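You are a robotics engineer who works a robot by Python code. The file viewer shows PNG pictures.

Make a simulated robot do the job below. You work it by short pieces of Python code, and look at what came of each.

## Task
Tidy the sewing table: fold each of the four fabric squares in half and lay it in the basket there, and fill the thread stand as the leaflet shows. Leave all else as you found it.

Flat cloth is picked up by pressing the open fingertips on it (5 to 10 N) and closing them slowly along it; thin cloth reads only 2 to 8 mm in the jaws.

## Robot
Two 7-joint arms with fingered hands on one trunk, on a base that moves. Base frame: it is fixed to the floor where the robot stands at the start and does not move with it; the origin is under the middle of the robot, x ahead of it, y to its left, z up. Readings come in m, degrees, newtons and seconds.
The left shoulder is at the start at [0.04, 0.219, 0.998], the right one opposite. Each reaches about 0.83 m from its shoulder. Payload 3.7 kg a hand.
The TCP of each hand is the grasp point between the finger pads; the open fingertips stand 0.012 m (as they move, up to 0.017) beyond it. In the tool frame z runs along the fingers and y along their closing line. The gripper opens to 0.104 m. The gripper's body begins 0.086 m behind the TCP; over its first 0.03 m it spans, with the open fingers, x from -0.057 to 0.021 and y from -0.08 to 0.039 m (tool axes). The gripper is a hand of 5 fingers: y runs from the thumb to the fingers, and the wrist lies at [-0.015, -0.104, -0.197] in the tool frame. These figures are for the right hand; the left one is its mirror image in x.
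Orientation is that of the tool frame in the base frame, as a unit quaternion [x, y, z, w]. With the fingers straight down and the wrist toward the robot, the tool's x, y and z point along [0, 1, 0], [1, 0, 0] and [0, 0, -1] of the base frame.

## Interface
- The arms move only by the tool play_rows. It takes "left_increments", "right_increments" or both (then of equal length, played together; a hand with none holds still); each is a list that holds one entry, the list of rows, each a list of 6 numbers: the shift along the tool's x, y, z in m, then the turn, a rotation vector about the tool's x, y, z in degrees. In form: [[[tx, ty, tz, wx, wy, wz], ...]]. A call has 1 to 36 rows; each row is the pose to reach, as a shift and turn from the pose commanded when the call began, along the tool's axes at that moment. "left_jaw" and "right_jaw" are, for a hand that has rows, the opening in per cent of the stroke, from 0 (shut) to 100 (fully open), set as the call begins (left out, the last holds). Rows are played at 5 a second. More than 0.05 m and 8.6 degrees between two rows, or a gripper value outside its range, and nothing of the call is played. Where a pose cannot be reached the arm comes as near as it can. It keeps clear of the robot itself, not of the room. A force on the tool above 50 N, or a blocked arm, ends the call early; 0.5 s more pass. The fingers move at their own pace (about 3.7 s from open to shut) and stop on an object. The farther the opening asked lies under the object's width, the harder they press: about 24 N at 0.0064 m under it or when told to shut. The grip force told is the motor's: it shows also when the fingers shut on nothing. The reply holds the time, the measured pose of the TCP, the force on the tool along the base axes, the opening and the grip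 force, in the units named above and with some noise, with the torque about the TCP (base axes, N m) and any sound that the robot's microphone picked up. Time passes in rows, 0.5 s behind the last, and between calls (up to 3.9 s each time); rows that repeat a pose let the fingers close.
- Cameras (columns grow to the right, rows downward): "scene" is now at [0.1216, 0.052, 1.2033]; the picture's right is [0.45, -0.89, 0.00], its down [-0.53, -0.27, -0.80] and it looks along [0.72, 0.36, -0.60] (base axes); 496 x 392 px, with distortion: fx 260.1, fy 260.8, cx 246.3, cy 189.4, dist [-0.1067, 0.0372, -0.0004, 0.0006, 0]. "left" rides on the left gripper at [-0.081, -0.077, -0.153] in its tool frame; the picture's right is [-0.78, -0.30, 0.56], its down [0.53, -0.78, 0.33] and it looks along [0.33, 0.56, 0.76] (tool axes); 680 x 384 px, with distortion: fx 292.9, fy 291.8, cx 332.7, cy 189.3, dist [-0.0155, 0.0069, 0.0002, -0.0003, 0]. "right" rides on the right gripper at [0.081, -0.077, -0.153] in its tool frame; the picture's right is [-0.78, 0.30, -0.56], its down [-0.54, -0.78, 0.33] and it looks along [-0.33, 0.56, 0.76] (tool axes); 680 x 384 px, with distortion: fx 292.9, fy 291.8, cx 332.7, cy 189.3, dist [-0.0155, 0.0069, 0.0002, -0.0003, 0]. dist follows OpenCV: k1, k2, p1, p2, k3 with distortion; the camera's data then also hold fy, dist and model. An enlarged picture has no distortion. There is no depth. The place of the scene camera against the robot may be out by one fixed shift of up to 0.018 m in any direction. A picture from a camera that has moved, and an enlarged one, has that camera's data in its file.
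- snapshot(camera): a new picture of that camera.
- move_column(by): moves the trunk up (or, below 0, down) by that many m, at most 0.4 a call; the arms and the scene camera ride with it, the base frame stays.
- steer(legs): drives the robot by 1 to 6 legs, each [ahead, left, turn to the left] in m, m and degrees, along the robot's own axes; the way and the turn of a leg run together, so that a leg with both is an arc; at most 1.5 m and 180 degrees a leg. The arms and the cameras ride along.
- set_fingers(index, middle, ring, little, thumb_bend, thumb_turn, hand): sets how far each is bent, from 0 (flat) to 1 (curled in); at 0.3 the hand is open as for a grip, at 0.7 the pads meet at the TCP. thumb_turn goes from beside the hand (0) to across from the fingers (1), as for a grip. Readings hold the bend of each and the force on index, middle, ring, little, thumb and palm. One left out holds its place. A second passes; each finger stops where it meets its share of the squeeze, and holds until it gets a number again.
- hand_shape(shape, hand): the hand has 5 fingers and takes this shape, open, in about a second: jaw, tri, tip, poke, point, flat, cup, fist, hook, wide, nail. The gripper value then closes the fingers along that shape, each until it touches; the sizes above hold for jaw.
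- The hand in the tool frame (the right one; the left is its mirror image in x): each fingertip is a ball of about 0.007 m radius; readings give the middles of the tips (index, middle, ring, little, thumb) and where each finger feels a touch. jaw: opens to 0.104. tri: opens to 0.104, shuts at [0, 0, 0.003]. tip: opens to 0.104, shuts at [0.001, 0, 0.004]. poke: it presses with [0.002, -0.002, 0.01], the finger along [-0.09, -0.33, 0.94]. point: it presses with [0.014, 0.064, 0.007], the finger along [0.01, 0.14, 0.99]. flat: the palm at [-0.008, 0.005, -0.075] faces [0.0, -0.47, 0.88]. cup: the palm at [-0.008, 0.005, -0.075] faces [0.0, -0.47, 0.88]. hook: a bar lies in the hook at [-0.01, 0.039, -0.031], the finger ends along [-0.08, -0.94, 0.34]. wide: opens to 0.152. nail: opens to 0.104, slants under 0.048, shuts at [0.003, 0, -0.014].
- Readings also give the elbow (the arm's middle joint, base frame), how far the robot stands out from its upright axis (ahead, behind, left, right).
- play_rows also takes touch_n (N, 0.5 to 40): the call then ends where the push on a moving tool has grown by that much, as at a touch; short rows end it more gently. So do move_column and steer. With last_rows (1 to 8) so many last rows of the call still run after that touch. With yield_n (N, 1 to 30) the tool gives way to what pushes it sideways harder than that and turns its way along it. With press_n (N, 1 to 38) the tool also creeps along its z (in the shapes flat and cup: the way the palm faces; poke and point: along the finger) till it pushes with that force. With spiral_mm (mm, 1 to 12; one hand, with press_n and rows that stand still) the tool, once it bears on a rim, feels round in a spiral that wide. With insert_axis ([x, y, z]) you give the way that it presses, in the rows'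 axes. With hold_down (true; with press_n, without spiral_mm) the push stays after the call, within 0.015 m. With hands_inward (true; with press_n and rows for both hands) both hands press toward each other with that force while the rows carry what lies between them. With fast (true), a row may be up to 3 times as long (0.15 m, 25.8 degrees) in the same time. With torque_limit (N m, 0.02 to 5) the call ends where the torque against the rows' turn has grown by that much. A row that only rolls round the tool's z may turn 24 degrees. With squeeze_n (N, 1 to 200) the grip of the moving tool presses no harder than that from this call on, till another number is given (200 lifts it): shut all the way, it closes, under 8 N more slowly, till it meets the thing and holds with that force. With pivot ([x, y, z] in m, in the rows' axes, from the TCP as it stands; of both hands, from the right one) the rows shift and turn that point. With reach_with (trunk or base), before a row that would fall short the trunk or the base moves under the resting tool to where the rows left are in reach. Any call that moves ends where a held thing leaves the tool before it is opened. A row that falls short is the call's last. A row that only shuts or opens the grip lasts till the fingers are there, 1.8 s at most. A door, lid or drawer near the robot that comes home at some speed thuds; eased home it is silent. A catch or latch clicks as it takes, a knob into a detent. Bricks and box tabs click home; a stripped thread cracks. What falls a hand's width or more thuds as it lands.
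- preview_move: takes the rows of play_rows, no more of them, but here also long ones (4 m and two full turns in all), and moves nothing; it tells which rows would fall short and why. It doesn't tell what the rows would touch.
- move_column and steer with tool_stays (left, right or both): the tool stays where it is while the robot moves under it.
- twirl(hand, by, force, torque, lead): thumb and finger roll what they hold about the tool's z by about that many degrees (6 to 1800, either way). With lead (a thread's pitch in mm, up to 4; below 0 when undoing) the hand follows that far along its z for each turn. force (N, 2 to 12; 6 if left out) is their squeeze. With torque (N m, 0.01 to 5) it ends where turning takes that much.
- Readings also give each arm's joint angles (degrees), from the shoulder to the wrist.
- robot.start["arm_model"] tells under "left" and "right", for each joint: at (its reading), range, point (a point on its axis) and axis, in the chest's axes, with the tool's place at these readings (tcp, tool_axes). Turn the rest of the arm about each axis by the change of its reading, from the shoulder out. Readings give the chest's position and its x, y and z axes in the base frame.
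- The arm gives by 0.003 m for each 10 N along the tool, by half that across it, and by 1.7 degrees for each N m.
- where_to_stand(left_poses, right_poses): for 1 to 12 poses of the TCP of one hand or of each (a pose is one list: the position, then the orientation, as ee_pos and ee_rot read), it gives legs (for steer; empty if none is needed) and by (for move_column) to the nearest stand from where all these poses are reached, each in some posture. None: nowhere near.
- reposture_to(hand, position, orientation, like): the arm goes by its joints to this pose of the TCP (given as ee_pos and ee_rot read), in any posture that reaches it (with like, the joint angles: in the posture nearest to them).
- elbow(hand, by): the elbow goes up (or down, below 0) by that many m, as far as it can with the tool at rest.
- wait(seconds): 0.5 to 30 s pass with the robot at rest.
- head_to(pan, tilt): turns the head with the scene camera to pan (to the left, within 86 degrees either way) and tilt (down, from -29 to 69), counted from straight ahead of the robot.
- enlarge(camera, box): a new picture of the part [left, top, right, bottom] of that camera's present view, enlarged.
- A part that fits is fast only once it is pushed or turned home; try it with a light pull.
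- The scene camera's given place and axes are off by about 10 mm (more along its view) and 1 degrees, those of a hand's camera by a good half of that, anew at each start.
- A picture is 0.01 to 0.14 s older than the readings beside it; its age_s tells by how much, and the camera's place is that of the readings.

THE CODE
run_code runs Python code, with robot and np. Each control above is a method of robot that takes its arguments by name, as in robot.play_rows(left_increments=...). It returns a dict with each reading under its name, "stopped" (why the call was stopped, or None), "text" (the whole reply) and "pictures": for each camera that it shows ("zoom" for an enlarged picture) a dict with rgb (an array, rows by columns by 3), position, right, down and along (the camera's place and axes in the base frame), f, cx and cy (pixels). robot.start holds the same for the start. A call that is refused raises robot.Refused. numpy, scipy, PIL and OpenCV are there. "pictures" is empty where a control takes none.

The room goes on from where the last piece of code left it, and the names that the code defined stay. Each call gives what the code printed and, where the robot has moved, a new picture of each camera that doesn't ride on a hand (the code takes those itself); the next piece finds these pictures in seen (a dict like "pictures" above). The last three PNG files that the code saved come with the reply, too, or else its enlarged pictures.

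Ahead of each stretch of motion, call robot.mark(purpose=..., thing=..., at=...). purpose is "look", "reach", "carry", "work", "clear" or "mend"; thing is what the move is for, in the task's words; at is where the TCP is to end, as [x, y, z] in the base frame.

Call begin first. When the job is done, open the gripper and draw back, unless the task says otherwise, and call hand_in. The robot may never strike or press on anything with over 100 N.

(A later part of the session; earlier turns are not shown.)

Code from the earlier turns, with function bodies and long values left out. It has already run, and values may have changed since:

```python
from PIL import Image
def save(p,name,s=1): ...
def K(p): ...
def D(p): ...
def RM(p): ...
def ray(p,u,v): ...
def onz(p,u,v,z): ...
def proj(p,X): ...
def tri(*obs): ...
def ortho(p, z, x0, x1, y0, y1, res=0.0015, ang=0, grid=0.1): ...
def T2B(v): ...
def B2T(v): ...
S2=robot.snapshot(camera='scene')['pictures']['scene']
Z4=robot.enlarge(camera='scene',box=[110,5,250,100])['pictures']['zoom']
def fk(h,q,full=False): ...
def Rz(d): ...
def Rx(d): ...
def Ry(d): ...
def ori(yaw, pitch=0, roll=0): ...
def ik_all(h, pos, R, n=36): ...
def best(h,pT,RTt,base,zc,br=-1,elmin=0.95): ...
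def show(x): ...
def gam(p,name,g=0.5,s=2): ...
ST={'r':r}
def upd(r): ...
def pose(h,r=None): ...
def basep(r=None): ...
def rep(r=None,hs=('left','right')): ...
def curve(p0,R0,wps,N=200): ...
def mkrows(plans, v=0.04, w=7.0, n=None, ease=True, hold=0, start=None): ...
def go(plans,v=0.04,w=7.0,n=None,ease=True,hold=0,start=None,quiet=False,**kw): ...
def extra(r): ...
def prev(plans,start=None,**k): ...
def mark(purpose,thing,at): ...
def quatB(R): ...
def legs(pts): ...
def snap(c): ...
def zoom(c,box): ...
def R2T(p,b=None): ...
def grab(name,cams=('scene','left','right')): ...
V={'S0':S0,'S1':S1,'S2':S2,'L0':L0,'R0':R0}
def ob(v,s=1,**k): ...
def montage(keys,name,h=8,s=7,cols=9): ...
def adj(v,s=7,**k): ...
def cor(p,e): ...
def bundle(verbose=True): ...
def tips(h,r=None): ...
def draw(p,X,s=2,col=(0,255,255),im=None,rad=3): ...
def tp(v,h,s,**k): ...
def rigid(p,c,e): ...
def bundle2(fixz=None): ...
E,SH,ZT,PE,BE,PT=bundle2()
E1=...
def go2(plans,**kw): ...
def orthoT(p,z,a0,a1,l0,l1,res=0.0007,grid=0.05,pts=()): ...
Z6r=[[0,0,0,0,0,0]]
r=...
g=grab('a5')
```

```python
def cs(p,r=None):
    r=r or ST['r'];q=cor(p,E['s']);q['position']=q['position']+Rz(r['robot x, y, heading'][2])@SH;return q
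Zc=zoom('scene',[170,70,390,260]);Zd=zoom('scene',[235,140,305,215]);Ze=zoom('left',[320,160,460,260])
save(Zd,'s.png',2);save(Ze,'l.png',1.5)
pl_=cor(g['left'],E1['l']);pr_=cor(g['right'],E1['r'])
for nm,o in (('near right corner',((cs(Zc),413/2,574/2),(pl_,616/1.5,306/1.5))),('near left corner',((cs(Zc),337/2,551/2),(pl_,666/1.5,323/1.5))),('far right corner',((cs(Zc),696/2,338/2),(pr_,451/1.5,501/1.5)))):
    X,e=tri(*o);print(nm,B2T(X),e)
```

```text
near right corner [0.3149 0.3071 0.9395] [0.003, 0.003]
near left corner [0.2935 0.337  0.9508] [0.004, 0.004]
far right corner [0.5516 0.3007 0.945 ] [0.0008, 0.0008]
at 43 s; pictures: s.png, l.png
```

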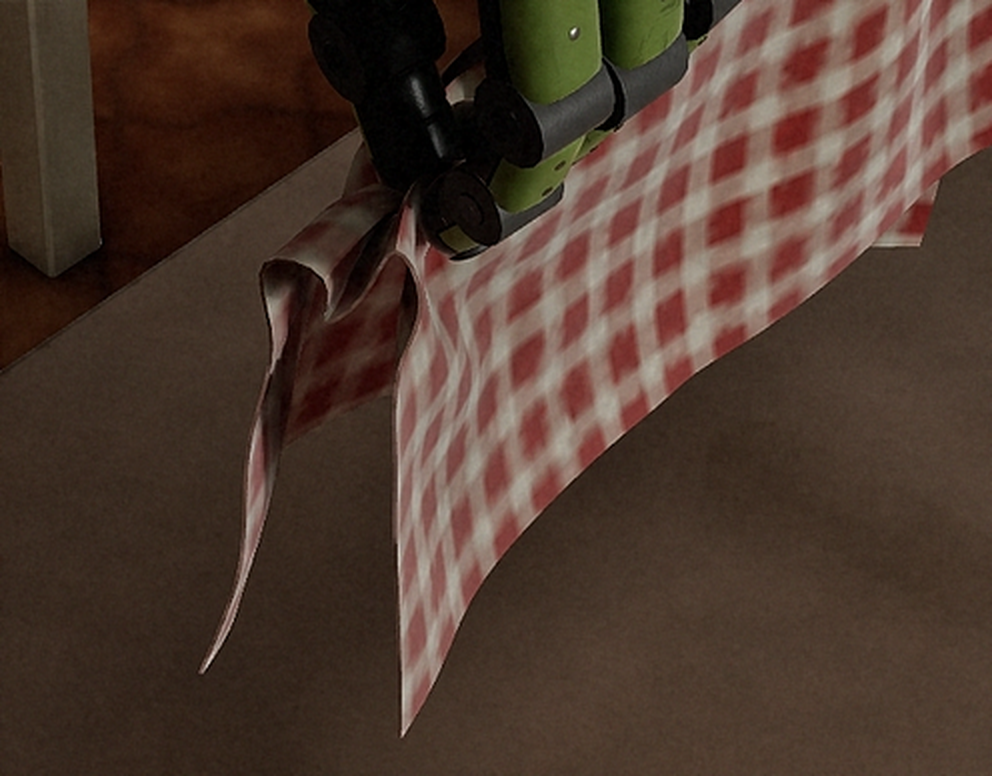

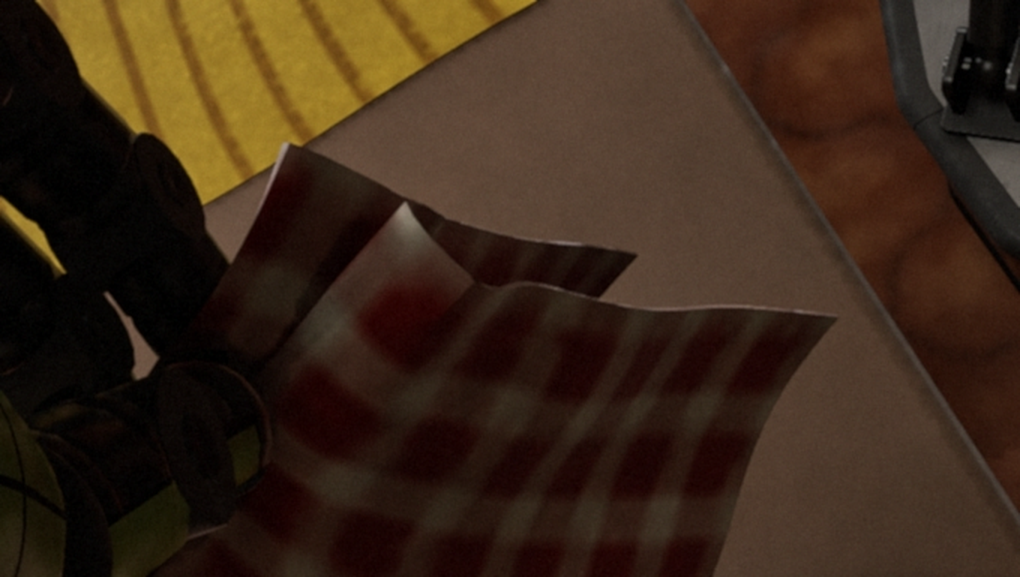

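```python
ZT=0.824
r0=robot.start
z4=cs(Z4,r0)
print('bottom',[B2T(onz(z4,u/2,v/2,ZT))[:2] for u,v in [(612,622),(145,425),(935,450)]])
for z in (0.885,0.89,0.895):
    print(z,[B2T(onz(z4,u/2,v/2,z))[:2] for u,v in [(597,450),(85,258),(435,145),(945,298)]])
print('leg',B2T(onz(cs(S2,r0),278,251,0)),B2T(onz(cor(V['a1l'],E1['l']),568/1.5,186/1.5,0)))
print('table corner',B2T(onz(cs(S2,r0),330,88.5,ZT)),'right edge',B2T(onz(z4,985/2,462/2,ZT)))
pl1=cor(V['a1l'],E1['l'])
for z in (0.15,0.2,0.25): print('base rim',z,[np.linalg.norm(B2T(onz(pl1,u/1.5,v/1.5,z))[:2]-basep()[:2]).round(3) for u,v in [(655,245),(942,238),(790,362),(790,140)]])
for base in [(0.40,-1.0,45),(0.44,-1.0,45),(0.44,-1.0,40),(0.48,-1.0,45)]:
  print(base)
  for l,z,t in [(-0.58,1.02,0),(-0.57,0.93,0),(-0.66,0.87,20)]:
    print('  ',show(best('left',[0.66,l,z],ori(-90,-t),base,1.198)),show(best('right',[0.812,l,z],ori(90,t),base,1.198)))
```

```text
bottom [array([ 0.5673, -0.5198]), array([ 0.8577, -0.5194]), array([ 0.5631, -0.7135])]
0.885 [array([ 0.5672, -0.5255]), array([ 0.8739, -0.5271]), array([ 0.8716, -0.7192]), array([ 0.5574, -0.714 ])]
0.89 [array([ 0.5579, -0.5175]), array([ 0.8588, -0.5191]), array([ 0.8566, -0.7074]), array([ 0.5483, -0.7024])]
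0.895 [array([ 0.5487, -0.5094]), array([ 0.8438, -0.511 ]), array([ 0.8416, -0.6957]), array([ 0.5393, -0.6908])]
leg [ 0.3065 -0.6556  0.    ] [ 0.3394 -0.6428  0.    ]
table corner [ 0.2785 -0.7111  0.824 ] right edge [ 0.5386 -0.7172  0.824 ]
base rim 0.15 [np.float64(0.283), np.float64(0.273), np.float64(0.248), np.float64(0.305)]
base rim 0.2 [np.float64(0.265), np.float64(0.263), np.float64(0.257), np.float64(0.271)]
base rim 0.25 [np.float64(0.249), np.float64(0.254), np.float64(0.267), np.float64(0.236)]
(0.4, -1.0, 45)
   24 [ 97  28 -98  68 134 -91 -96] 43 [ 93  20 -91  76  85 -54  13]
   29 [  87   27  -99   64  129  -86 -102] 41 [ 83  18 -93  71  78 -47  13]
   42 [  86   23 -105   91  103  -68  -71] 45 [  74   41 -102   99   27  -20   54]
(0.44, -1.0, 45)
   27 [  99   35 -101   79  135  -88  -95] 42 [ 92  19 -90  82  79 -56  22]
   32 [  89   34 -102   75  130  -83 -101] 39 [ 82  16 -91  77  71 -50  22]
   42 [ 80  31 -97 101  95 -73 -67] 39 [  72   39 -101  105   19  -27   62]
(0.44, -1.0, 40)
   27 [ 103   43 -106   85  137  -85  -94] 34 [ 90  11 -87  76  79 -58  17]
   33 [  92   42 -106   81  131  -80 -101] 32 [ 81   9 -89  71  72 -51  16]
   39 [ 81  37 -99 105  95 -70 -65] 44 [ 71  33 -99 100  26 -26  53]
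(0.48, -1.0, 45)
   28 [ 102   42 -105   87  136  -86  -95] 39 [ 91  16 -88  86  74 -59  29]
   34 [  91   42 -105   84  130  -81 -101] 37 [ 81  14 -90  82  64 -53  29]
   35 [ 71  37 -87 109  88 -80 -65] 35 [  79   34 -112  109    7  -33   81]
at 43 s; pictures: none, as the robot has not moved
```

```python
mark('carry','red checked fabric square',[0.786,-0.66,0.87])
r=upd(robot.steer(legs=legs([(-0.03,-0.80,45),(0.18,-1.02,45),(0.275,-1.015,45)])));rep();extra(r)
CMD={}
g=grab('a6')
save(g['scene'],'s.png',2);save(g['left'],'l.png',1.5);save(g['right'],'r.png',1.5)
```

```text
t 50.6 stopped None base [ 0.2883 -1.0138 45.2   ] chest 1.1986
  left [ 0.6548 -0.6971  1.0363] zax [ 0.  0. -1.] yaw -90.4 F [ 0.8  0.7 -0.1] w 0.004 ff [0.0, 0.0, 0.0, 0.1, 0.1, 0.0] q [  81    4  -63   58  106 -102  -78]
  right [ 0.8063 -0.6981  1.0353] zax [-0.005 -0.002 -1.   ] yaw 90.0 F [-1.3 -0.1  0.2] w 0.0 ff [0.1, 0.0, 0.0, 0.1, 0.0, 0.0] q [ 88  41 -81  84  89 -61  -2]
at 51 s; pictures: scene, s.png, l.png, r.png
```

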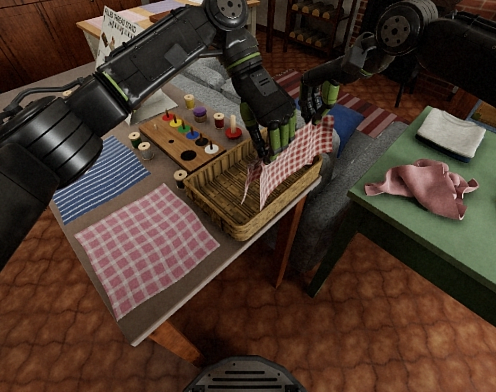

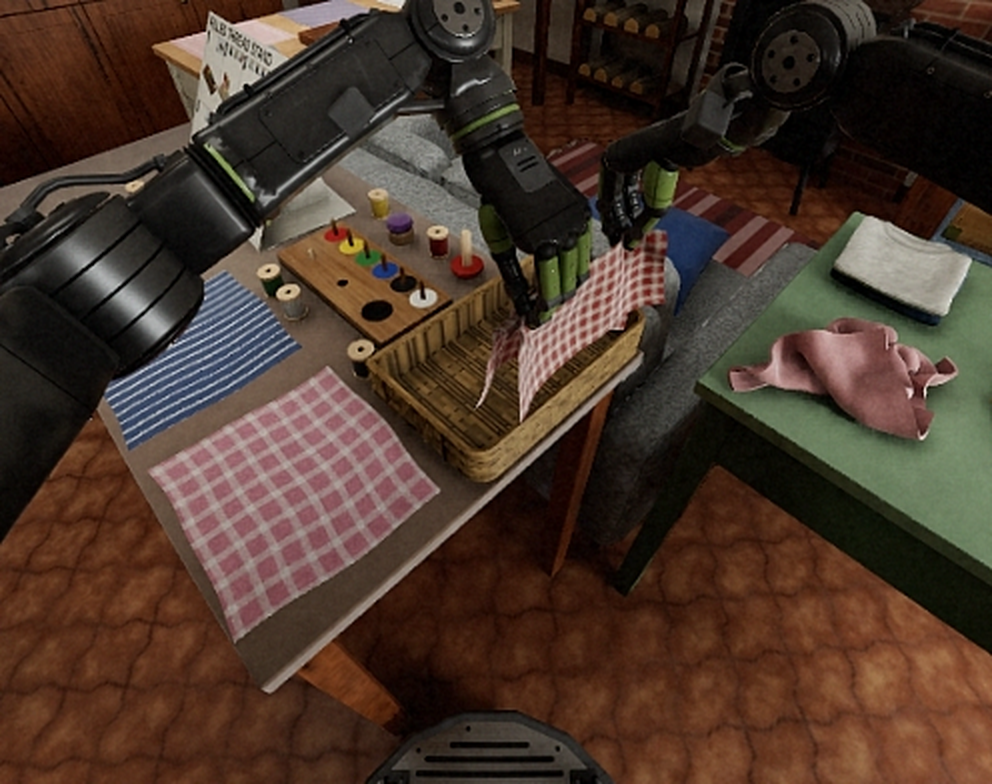

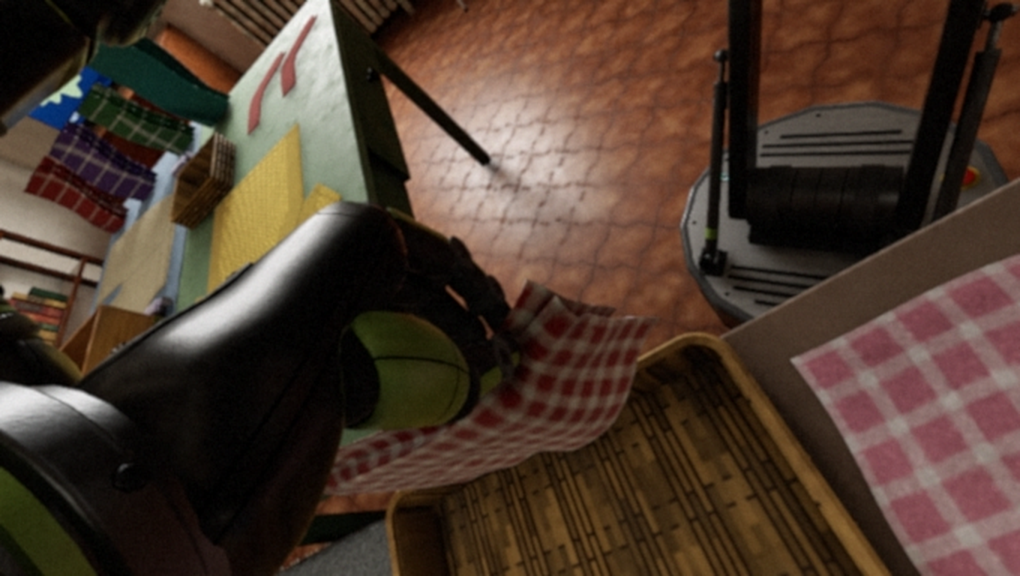

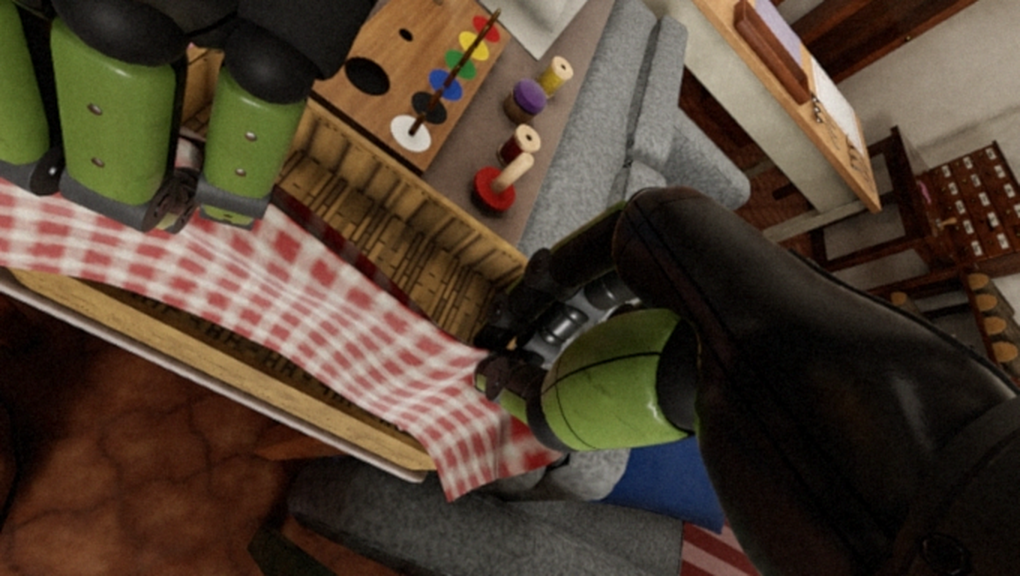

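```python
sc=cs(g['scene']);pl_=cor(g['left'],E1['l']);pr_=cor(g['right'],E1['r'])
print('pink corners',[B2T(onz(sc,u/2,v/2,ZT))[:2] for u,v in [(149,469),(330,366),(440,491),(234,639)]],B2T(onz(pl_,790/1.5,359/1.5,ZT)))
print('table corner',B2T(onz(sc,262/2,686/2,ZT)),'green',B2T(onz(sc,622/2,594/2,0)))
Zf=zoom('scene',[170,125,340,255])
ims=[orthoT(p,0.888,0.52,0.92,-0.77,-0.48,res=0.0008) for p in (cs(Zf),pl_,pr_)]
Image.fromarray(np.hstack(ims)).save('o.png');save(Zf,'s.png',2)
```

```text
pink corners [array([ 0.3057, -0.415 ]), array([ 0.5561, -0.4361]), array([ 0.5375, -0.6822]), array([ 0.2887, -0.6608])] [ 0.5464 -0.6873  0.824 ]
table corner [ 0.2871 -0.7157  0.824 ] green [ 0.9086 -0.8649  0.    ]
at 51 s; pictures: o.png, s.png
```

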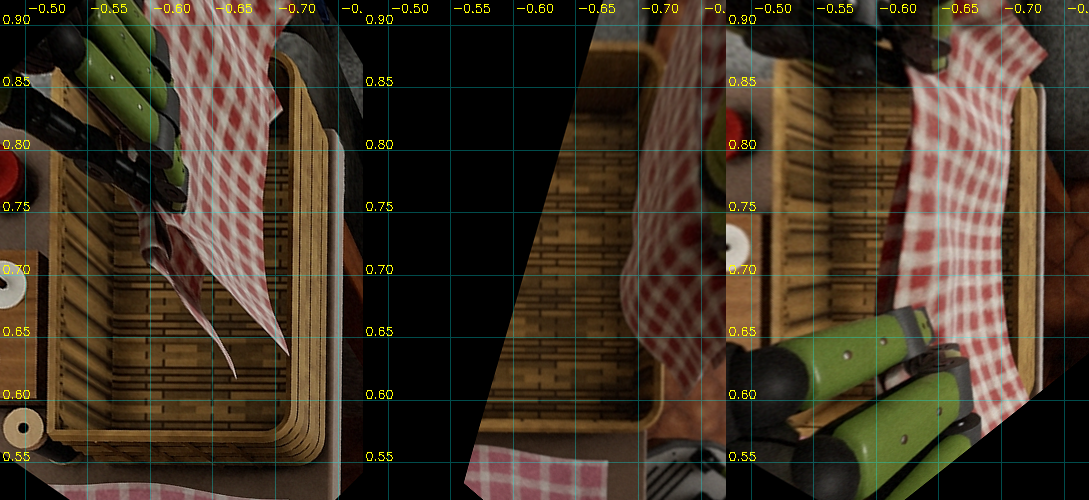

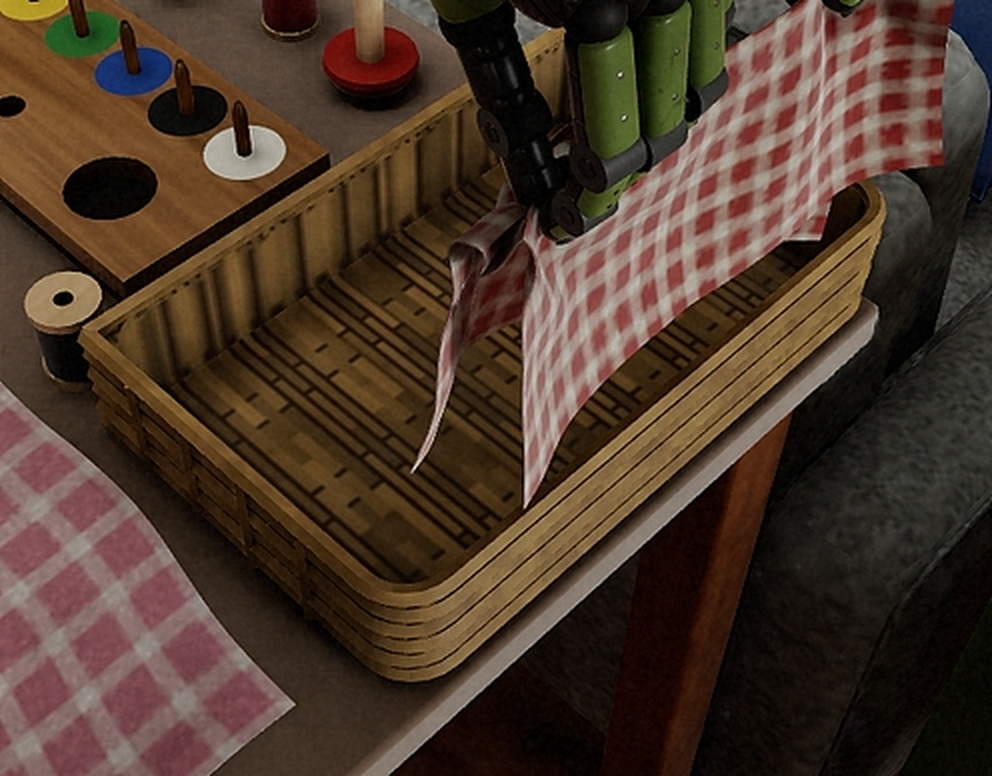

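```python
def layplan(an=0.646,af=0.798,dz=0.0,tilt=14,lend=-0.588):
    W=[(-0.69,0.975,0),(-0.68,0.938,0),(-0.652,0.912,3),(-0.618,0.888,tilt*0.65),(lend,0.868,tilt)]
    return {'left':[([an,l,z+dz],ori(-90,t)) for l,z,t in W],'right':[([af,l,z+dz],ori(90,-t)) for l,z,t in W]}
pl=layplan()
for base in [(0.40,-1.0,45),(0.44,-1.0,45),(0.48,-1.0,45)]:
    print(base,[ (show(best('left',*pl['left'][i],base,1.198)),show(best('right',*pl['right'][i],base,1.198))) for i in (0,4)])
r=upd(robot.steer(legs=legs([(0.45,-1.0,45)]),tool_stays='both'));rep();extra(r)
CMD={}
prev(pl,v=0.015)
```

```text
(0.4, -1.0, 45) [('38 [ 90  30 -95  92 126 -76 -79]', '39 [ 93  39 -98 105  74 -49  28]'), ('25 [  78   24 -101   52  139  -90 -115]', '32 [ 78   9 -91  60  78 -59   7]')]
(0.44, -1.0, 45) [('37 [ 92  37 -97 101 127 -73 -78]', '34 [ 101   35 -108  110   70  -45   41]'), ('25 [  73   33  -91   64  131  -90 -110]', '31 [ 77   8 -90  66  73 -60  15]')]
(0.48, -1.0, 45) [('35 [ 83  44 -87 109 120 -78 -73]', '30 [ 108   29 -116  114   66  -42   54]'), ('27 [  73   40  -92   73  131  -88 -110]', '30 [ 75   7 -89  71  68 -63  22]')]
t 55.4 stopped None base [ 0.4528 -0.9958 44.8   ] chest 1.1988
  left [ 0.6528 -0.6958  1.0369] zax [ 0.005  0.002 -1.   ] yaw -90.4 F [ 1.1 -0.1 -0.2] w 0.004 ff [0.0, 0.0, 0.0, 0.1, 0.1, 0.0] q [ 71  32 -58 104 113 -98 -60]
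  right [ 0.804  -0.6976  1.0356] zax [-0.005 -0.002 -1.   ] yaw 90.0 F [-1.6  0.1 -0.3] w 0.0 ff [0.1, 0.1, 0.0, 0.0, 0.1, 0.0] q [ 90  38 -84 113  73 -64  34]
every row is in reach
left fingertips at the last pose, as now bent (base frame): [[0.872, 0.138, 0.87], [0.873, 0.158, 0.866], [0.886, 0.17, 0.87], [0.894, 0.183, 0.882], [0.865, 0.15, 0.869]]
right fingertips at the last pose, as now bent (base frame): [[0.944, 0.273, 0.863], [0.959, 0.284, 0.864], [0.97, 0.297, 0.867], [0.976, 0.313, 0.879], [0.957, 0.271, 0.867]]
at 56 s; pictures: scene
```

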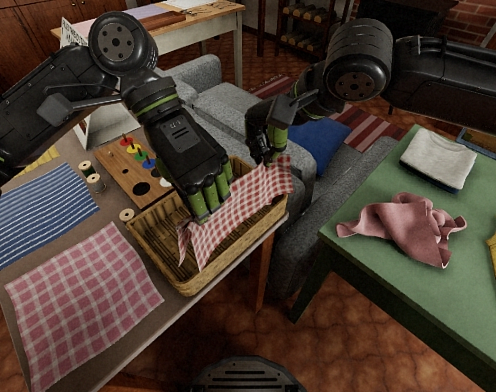

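```python
r=go2(pl,v=0.015,w=3)
g=grab('a7')
save(zoom('scene',[100,130,310,300]),'s.png',2);save(g['left'],'l.png',1.5);save(g['right'],'r.png',1.5)
```

```text
t 60.0 stopped None base [ 0.4527 -0.9959 44.8   ] chest 1.1984
  left [ 0.6456 -0.588   0.8677] zax [ 0.002 -0.242 -0.97 ] yaw -90.1 F [ 1.8 -0.   0. ] w 0.004 ff [0.1, 0.1, 0.0, 0.0, 0.0, 0.0] q [  56   32  -59   69  109 -102 -101]
  right [ 0.7972 -0.5867  0.8673] zax [-0.002 -0.242 -0.97 ] yaw 90.0 F [-2.   0.5 -0.4] w 0.0 ff [0.0, 0.1, 0.0, 0.1, 0.0, 0.0] q [ 78   9 -92  70  72 -60  19]
   > left joints allow a turn about the tool's z of: [80.0, -250.0]
   > right joints allow a turn about the tool's z of: [90.0, -50.0]
at 60 s; pictures: scene, s.png, l.png, r.png
```

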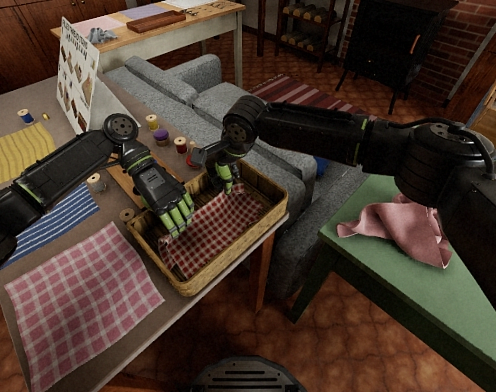

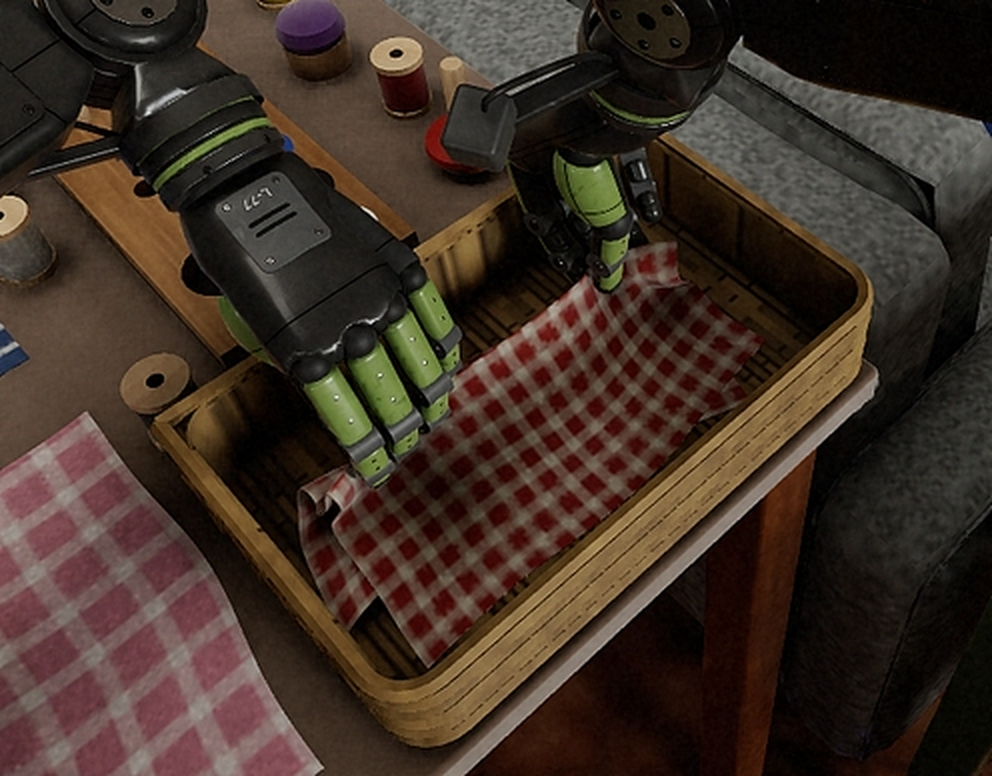

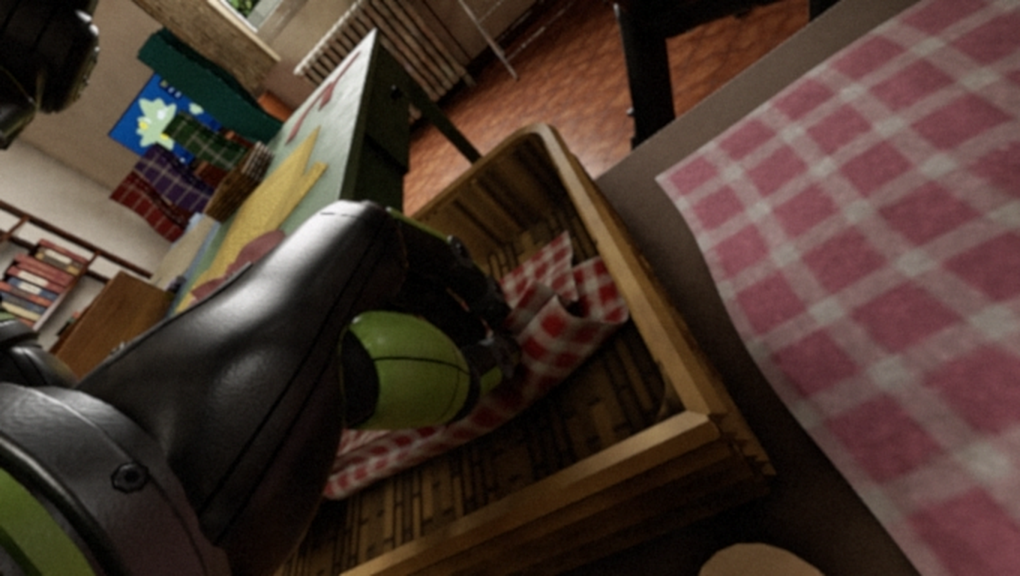

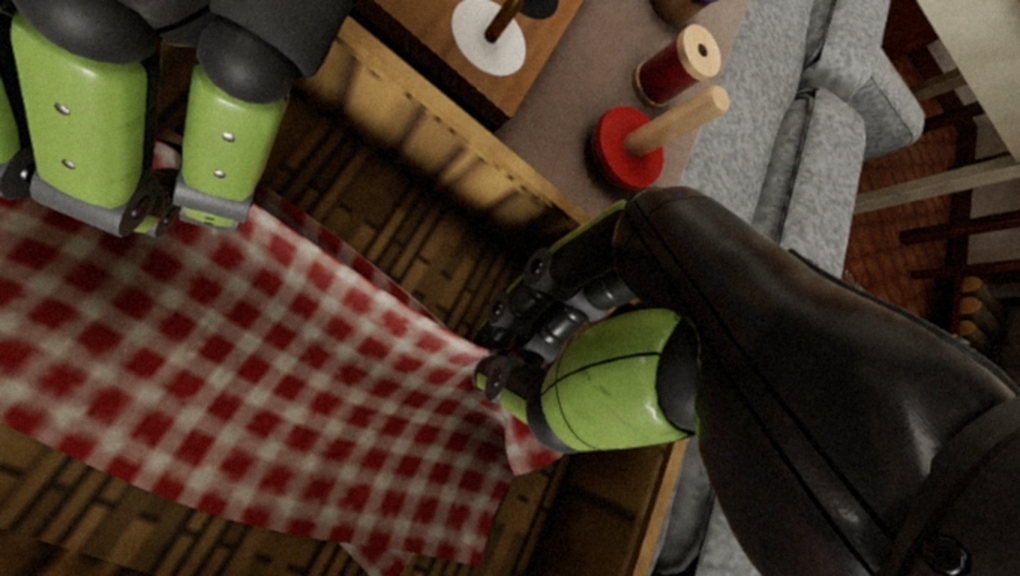

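```python
mark('clear','red checked fabric square',[0.798,-0.68,1.03])
r=upd(robot.play_rows(left_increments=[Z6r*4],right_increments=[Z6r*4],left_jaw=24,right_jaw=24));rep()
g=grab('a8');Zg=zoom('scene',[100,130,310,300]);save(Zg,'s0.png',2)
r=go2({'left':[([0.646,-0.59,0.91],ori(-90,12)),([0.65,-0.66,1.03],ori(-90))],'right':[([0.798,-0.59,0.91],ori(90,-12)),([0.802,-0.66,1.03],ori(90))]},v=0.025)
g=grab('a9');Zg=zoom('scene',[100,130,310,300]);save(Zg,'s.png',2)
ims=[orthoT(p,0.836,0.52,0.92,-0.77,-0.48,res=0.0008) for p in (cs(Zg),cor(g['left'],E1['l']),cor(g['right'],E1['r']))]
Image.fromarray(np.hstack(ims)).save('o.png')
```

```text
t 62.3 stopped None base [ 0.4527 -0.9958 44.8   ] chest 1.1984
  left [ 0.6474 -0.589   0.8677] zax [ 0.    -0.241 -0.97 ] yaw -90.1 F [-0.1  0.  -0.1] w 0.0252 ff [0.0, 0.0, 0.0, 0.0, 0.1, 0.0] q [  56   32  -59   69  109 -102 -101]
  right [ 0.7992 -0.5883  0.8678] zax [-0.001 -0.241 -0.971] yaw 90.0 F [-0.1  0.4  0. ] w 0.024 ff [0.1, 0.0, 0.1, 0.1, 0.0, 0.0] q [ 78   9 -92  70  72 -60  19]
t 65.4 stopped None base [ 0.4527 -0.9958 44.8   ] chest 1.1994
  left [ 0.6506 -0.6606  1.0297] zax [ 0.001 -0.007 -1.   ] yaw -89.9 F [ 0.1  0.1 -0.2] w 0.0252 ff [0.0, 0.0, 0.0, 0.1, 0.0, 0.0] q [  70   34  -58  100  113 -100  -66]
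  right [ 0.8032 -0.6603  1.03  ] zax [-0.001 -0.002 -1.   ] yaw 89.8 F [-0.3  0.3  0. ] w 0.024 ff [0.1, 0.0, 0.1, 0.1, 0.0, 0.0] q [ 90  32 -84 106  72 -64  32]
   > left joints allow a turn about the tool's z of: [120.0, -250.0]
   > right joints allow a turn about the tool's z of: [110.0, -160.0]
at 65 s; pictures: scene, s0.png, s.png, o.png
```

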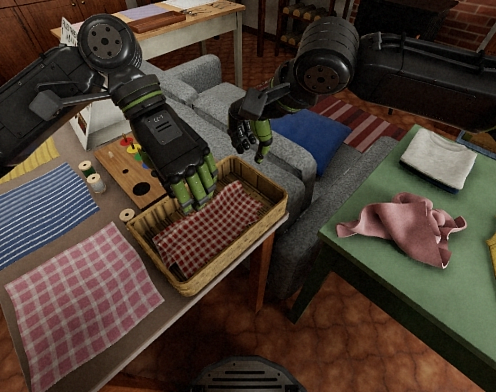

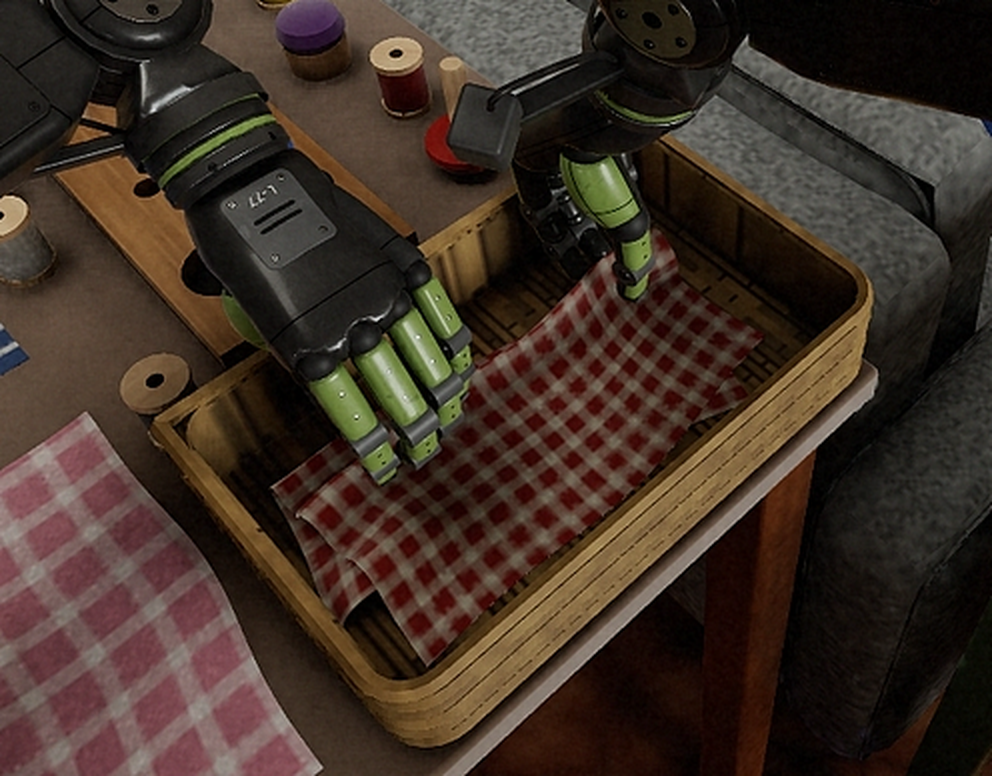

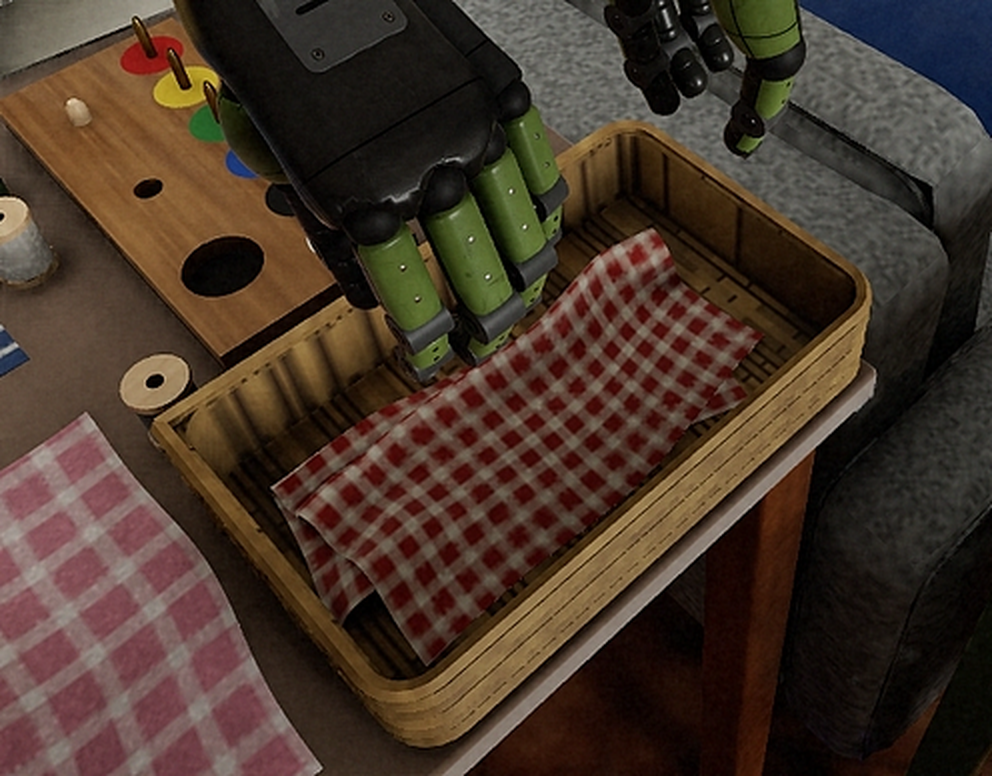

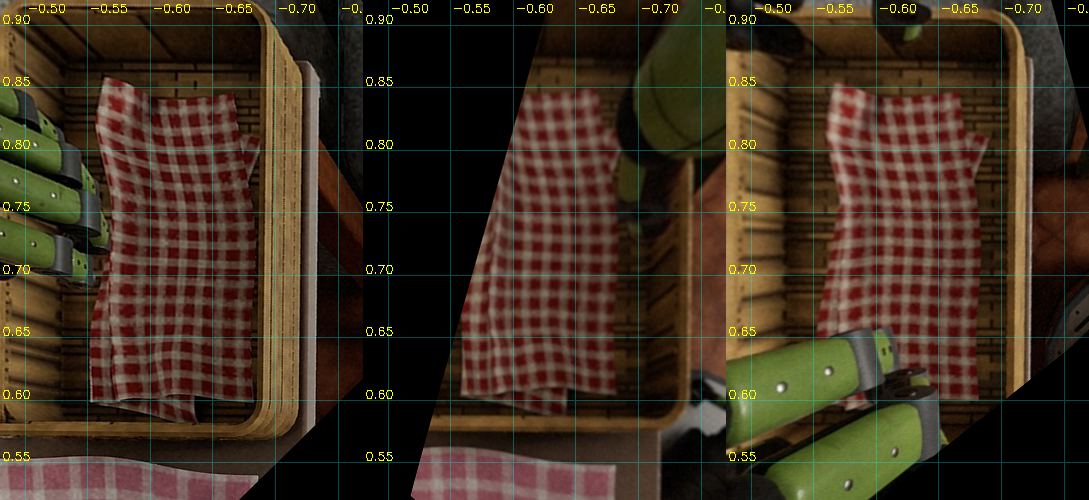

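```python
def zat(c,X,half,p=None,asp=None):
    p=p or snap(c);u,v=proj(p,T2B(X))[0];H,W=p['rgb'].shape[:2];hv=half*H/W
    u=np.clip(u,half,W-half);v=np.clip(v,hv,H-hv)
    return zoom(c,[u-half,v-hv,u+half,v+hv])
za=zat('scene',[0.61,-0.62,0.836],45);zb=zat('left',[0.62,-0.62,0.836],75);zc=zat('right',[0.82,-0.62,0.836],90)
gam(za,'s.png',0.7,2);gam(zb,'l.png',0.7,1.5);gam(zc,'r.png',0.7,1.5)
```

```text
at 65 s; pictures: s.png, l.png, r.png
```

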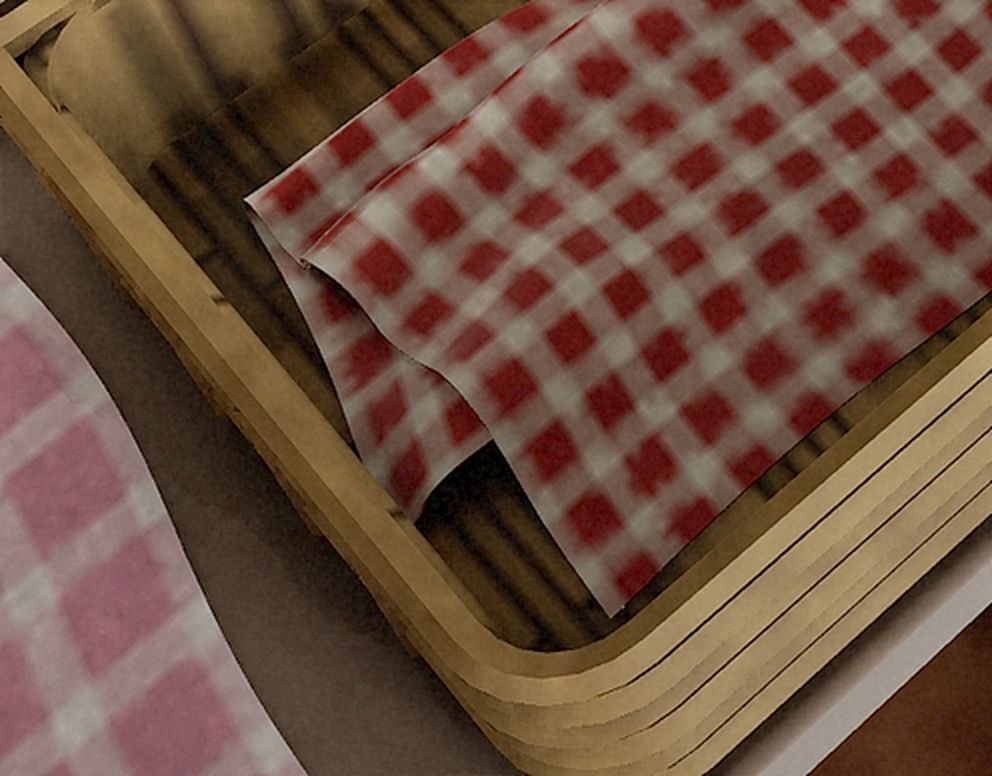

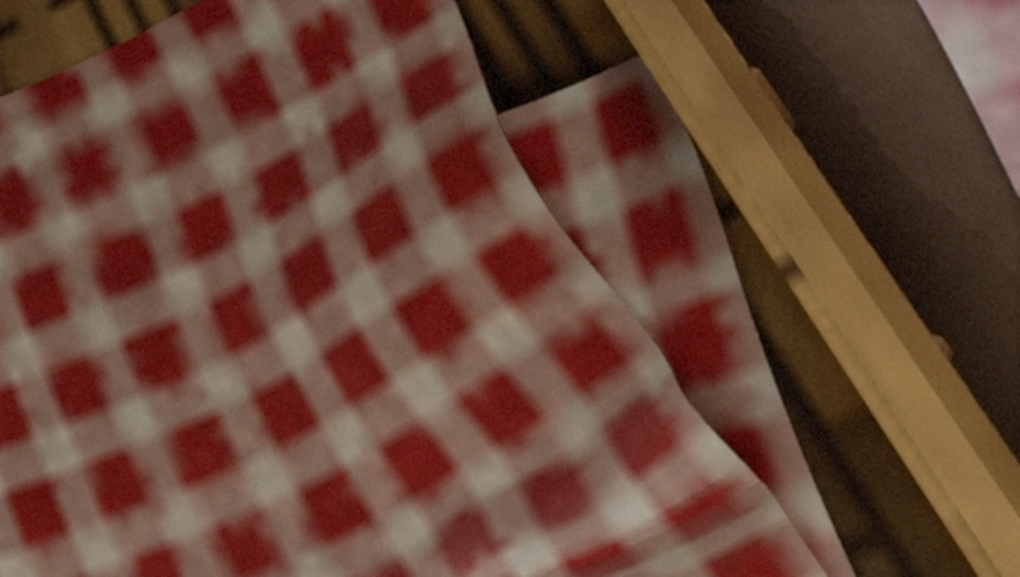

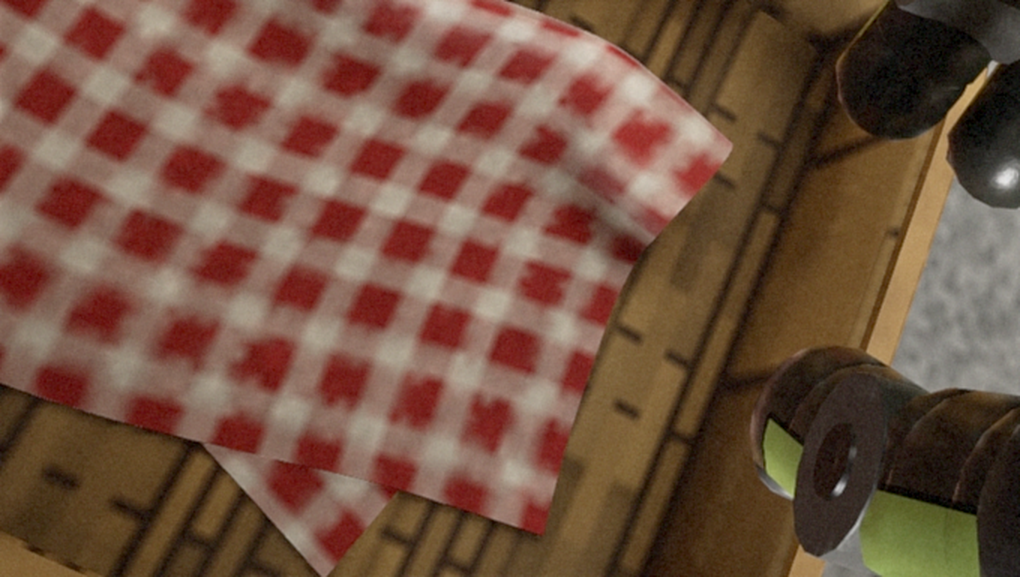

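```python
mark('mend','red checked fabric square',[0.775,-0.595,0.845])
r=go2({'left':[([0.64,-0.615,0.90],ori(-90)),([0.64,-0.615,0.862],)],'right':[([0.79,-0.645,0.90],ori(90)),([0.79,-0.645,0.862],)]},v=0.03)
r=go2({'left':[([0.64,-0.615,0.835],)],'right':[([0.79,-0.645,0.835],)]},v=0.004,ease=False,touch_n=1.5)
r=upd(robot.play_rows(left_increments=[Z6r*4],right_increments=[Z6r*4],press_n=2));rep();CMD={}
g=grab('a10');Zg=zoom('scene',[100,130,310,300]);save(Zg,'s.png',2);save(g['left'],'l.png',1.5);save(g['right'],'r.png',1.5)
```

```text
t 67.7 stopped None base [ 0.4527 -0.9958 44.8   ] chest 1.1994
  left [ 0.6409 -0.6159  0.8613] zax [ 0.  0. -1.] yaw -90.0 F [ 0.1 -0.1 -0.1] w 0.0252 ff [0.0, 0.1, 0.0, 0.0, 0.0, 0.0] q [ 55  36 -64  88 100 -92 -88]
  right [ 0.7907 -0.6453  0.8617] zax [-0.001 -0.002 -1.   ] yaw 89.8 F [-0.1  0.   0. ] w 0.024 ff [0.0, 0.0, 0.1, 0.1, 0.0, 0.2] q [ 72  27 -93  98  51 -50  37]
   > left joints allow a turn about the tool's z of: [110.0, -160.0]
   > right joints allow a turn about the tool's z of: [170.0, -120.0]
t 69.5 stopped stopped in row 7 (left hand): the force on the tool changed by as much as was asked; the commanded pose now lies on the row's line, as far along as the tool got base [ 0.4527 -0.9958 44.8   ] chest 1.1994
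  left [ 0.6411 -0.6157  0.8431] zax [ 0.002 -0.001 -1.   ] yaw -90.0 F [-0.1 -0.1  0.7] w 0.026 ff [0.1, 0.1, 0.0, 0.1, 0.0, 0.0] q [ 54  36 -64  86  98 -91 -90]
  right [ 0.7909 -0.6452  0.8426] zax [-0.001 -0.002 -1.   ] yaw 89.8 F [-0.6  0.   1.2] w 0.024 ff [0.0, 0.1, 0.0, 0.0, 0.0, 0.1] q [ 70  26 -93  96  49 -48  37]
   > left joints allow a turn about the tool's z of: [110.0, -170.0]
   > right joints allow a turn about the tool's z of: [160.0, -110.0]
   > stopped in row 7 (left hand): the force on the tool changed by as much as was asked; the commanded pose now lies on the row's line, as far along as the tool got
t 70.8 stopped None base [ 0.4527 -0.9958 44.8   ] chest 1.1993
  left [ 0.6411 -0.6163  0.8432] zax [ 0.002 -0.001 -1.   ] yaw -90.0 F [-0.3  0.1  3.5] w 0.0248 ff [0.0, 0.0, 0.0, 0.0, 0.0, 0.1] q [ 54  36 -64  86  98 -91 -90]
  right [ 0.7906 -0.6451  0.8424] zax [-0.001 -0.002 -1.   ] yaw 89.8 F [-0.1 -0.3  2.5] w 0.0248 ff [0.0, 0.1, 0.0, 0.1, 0.0, 0.0] q [ 70  26 -93  96  49 -48  37]
at 71 s; pictures: scene, s.png, l.png, r.png
```

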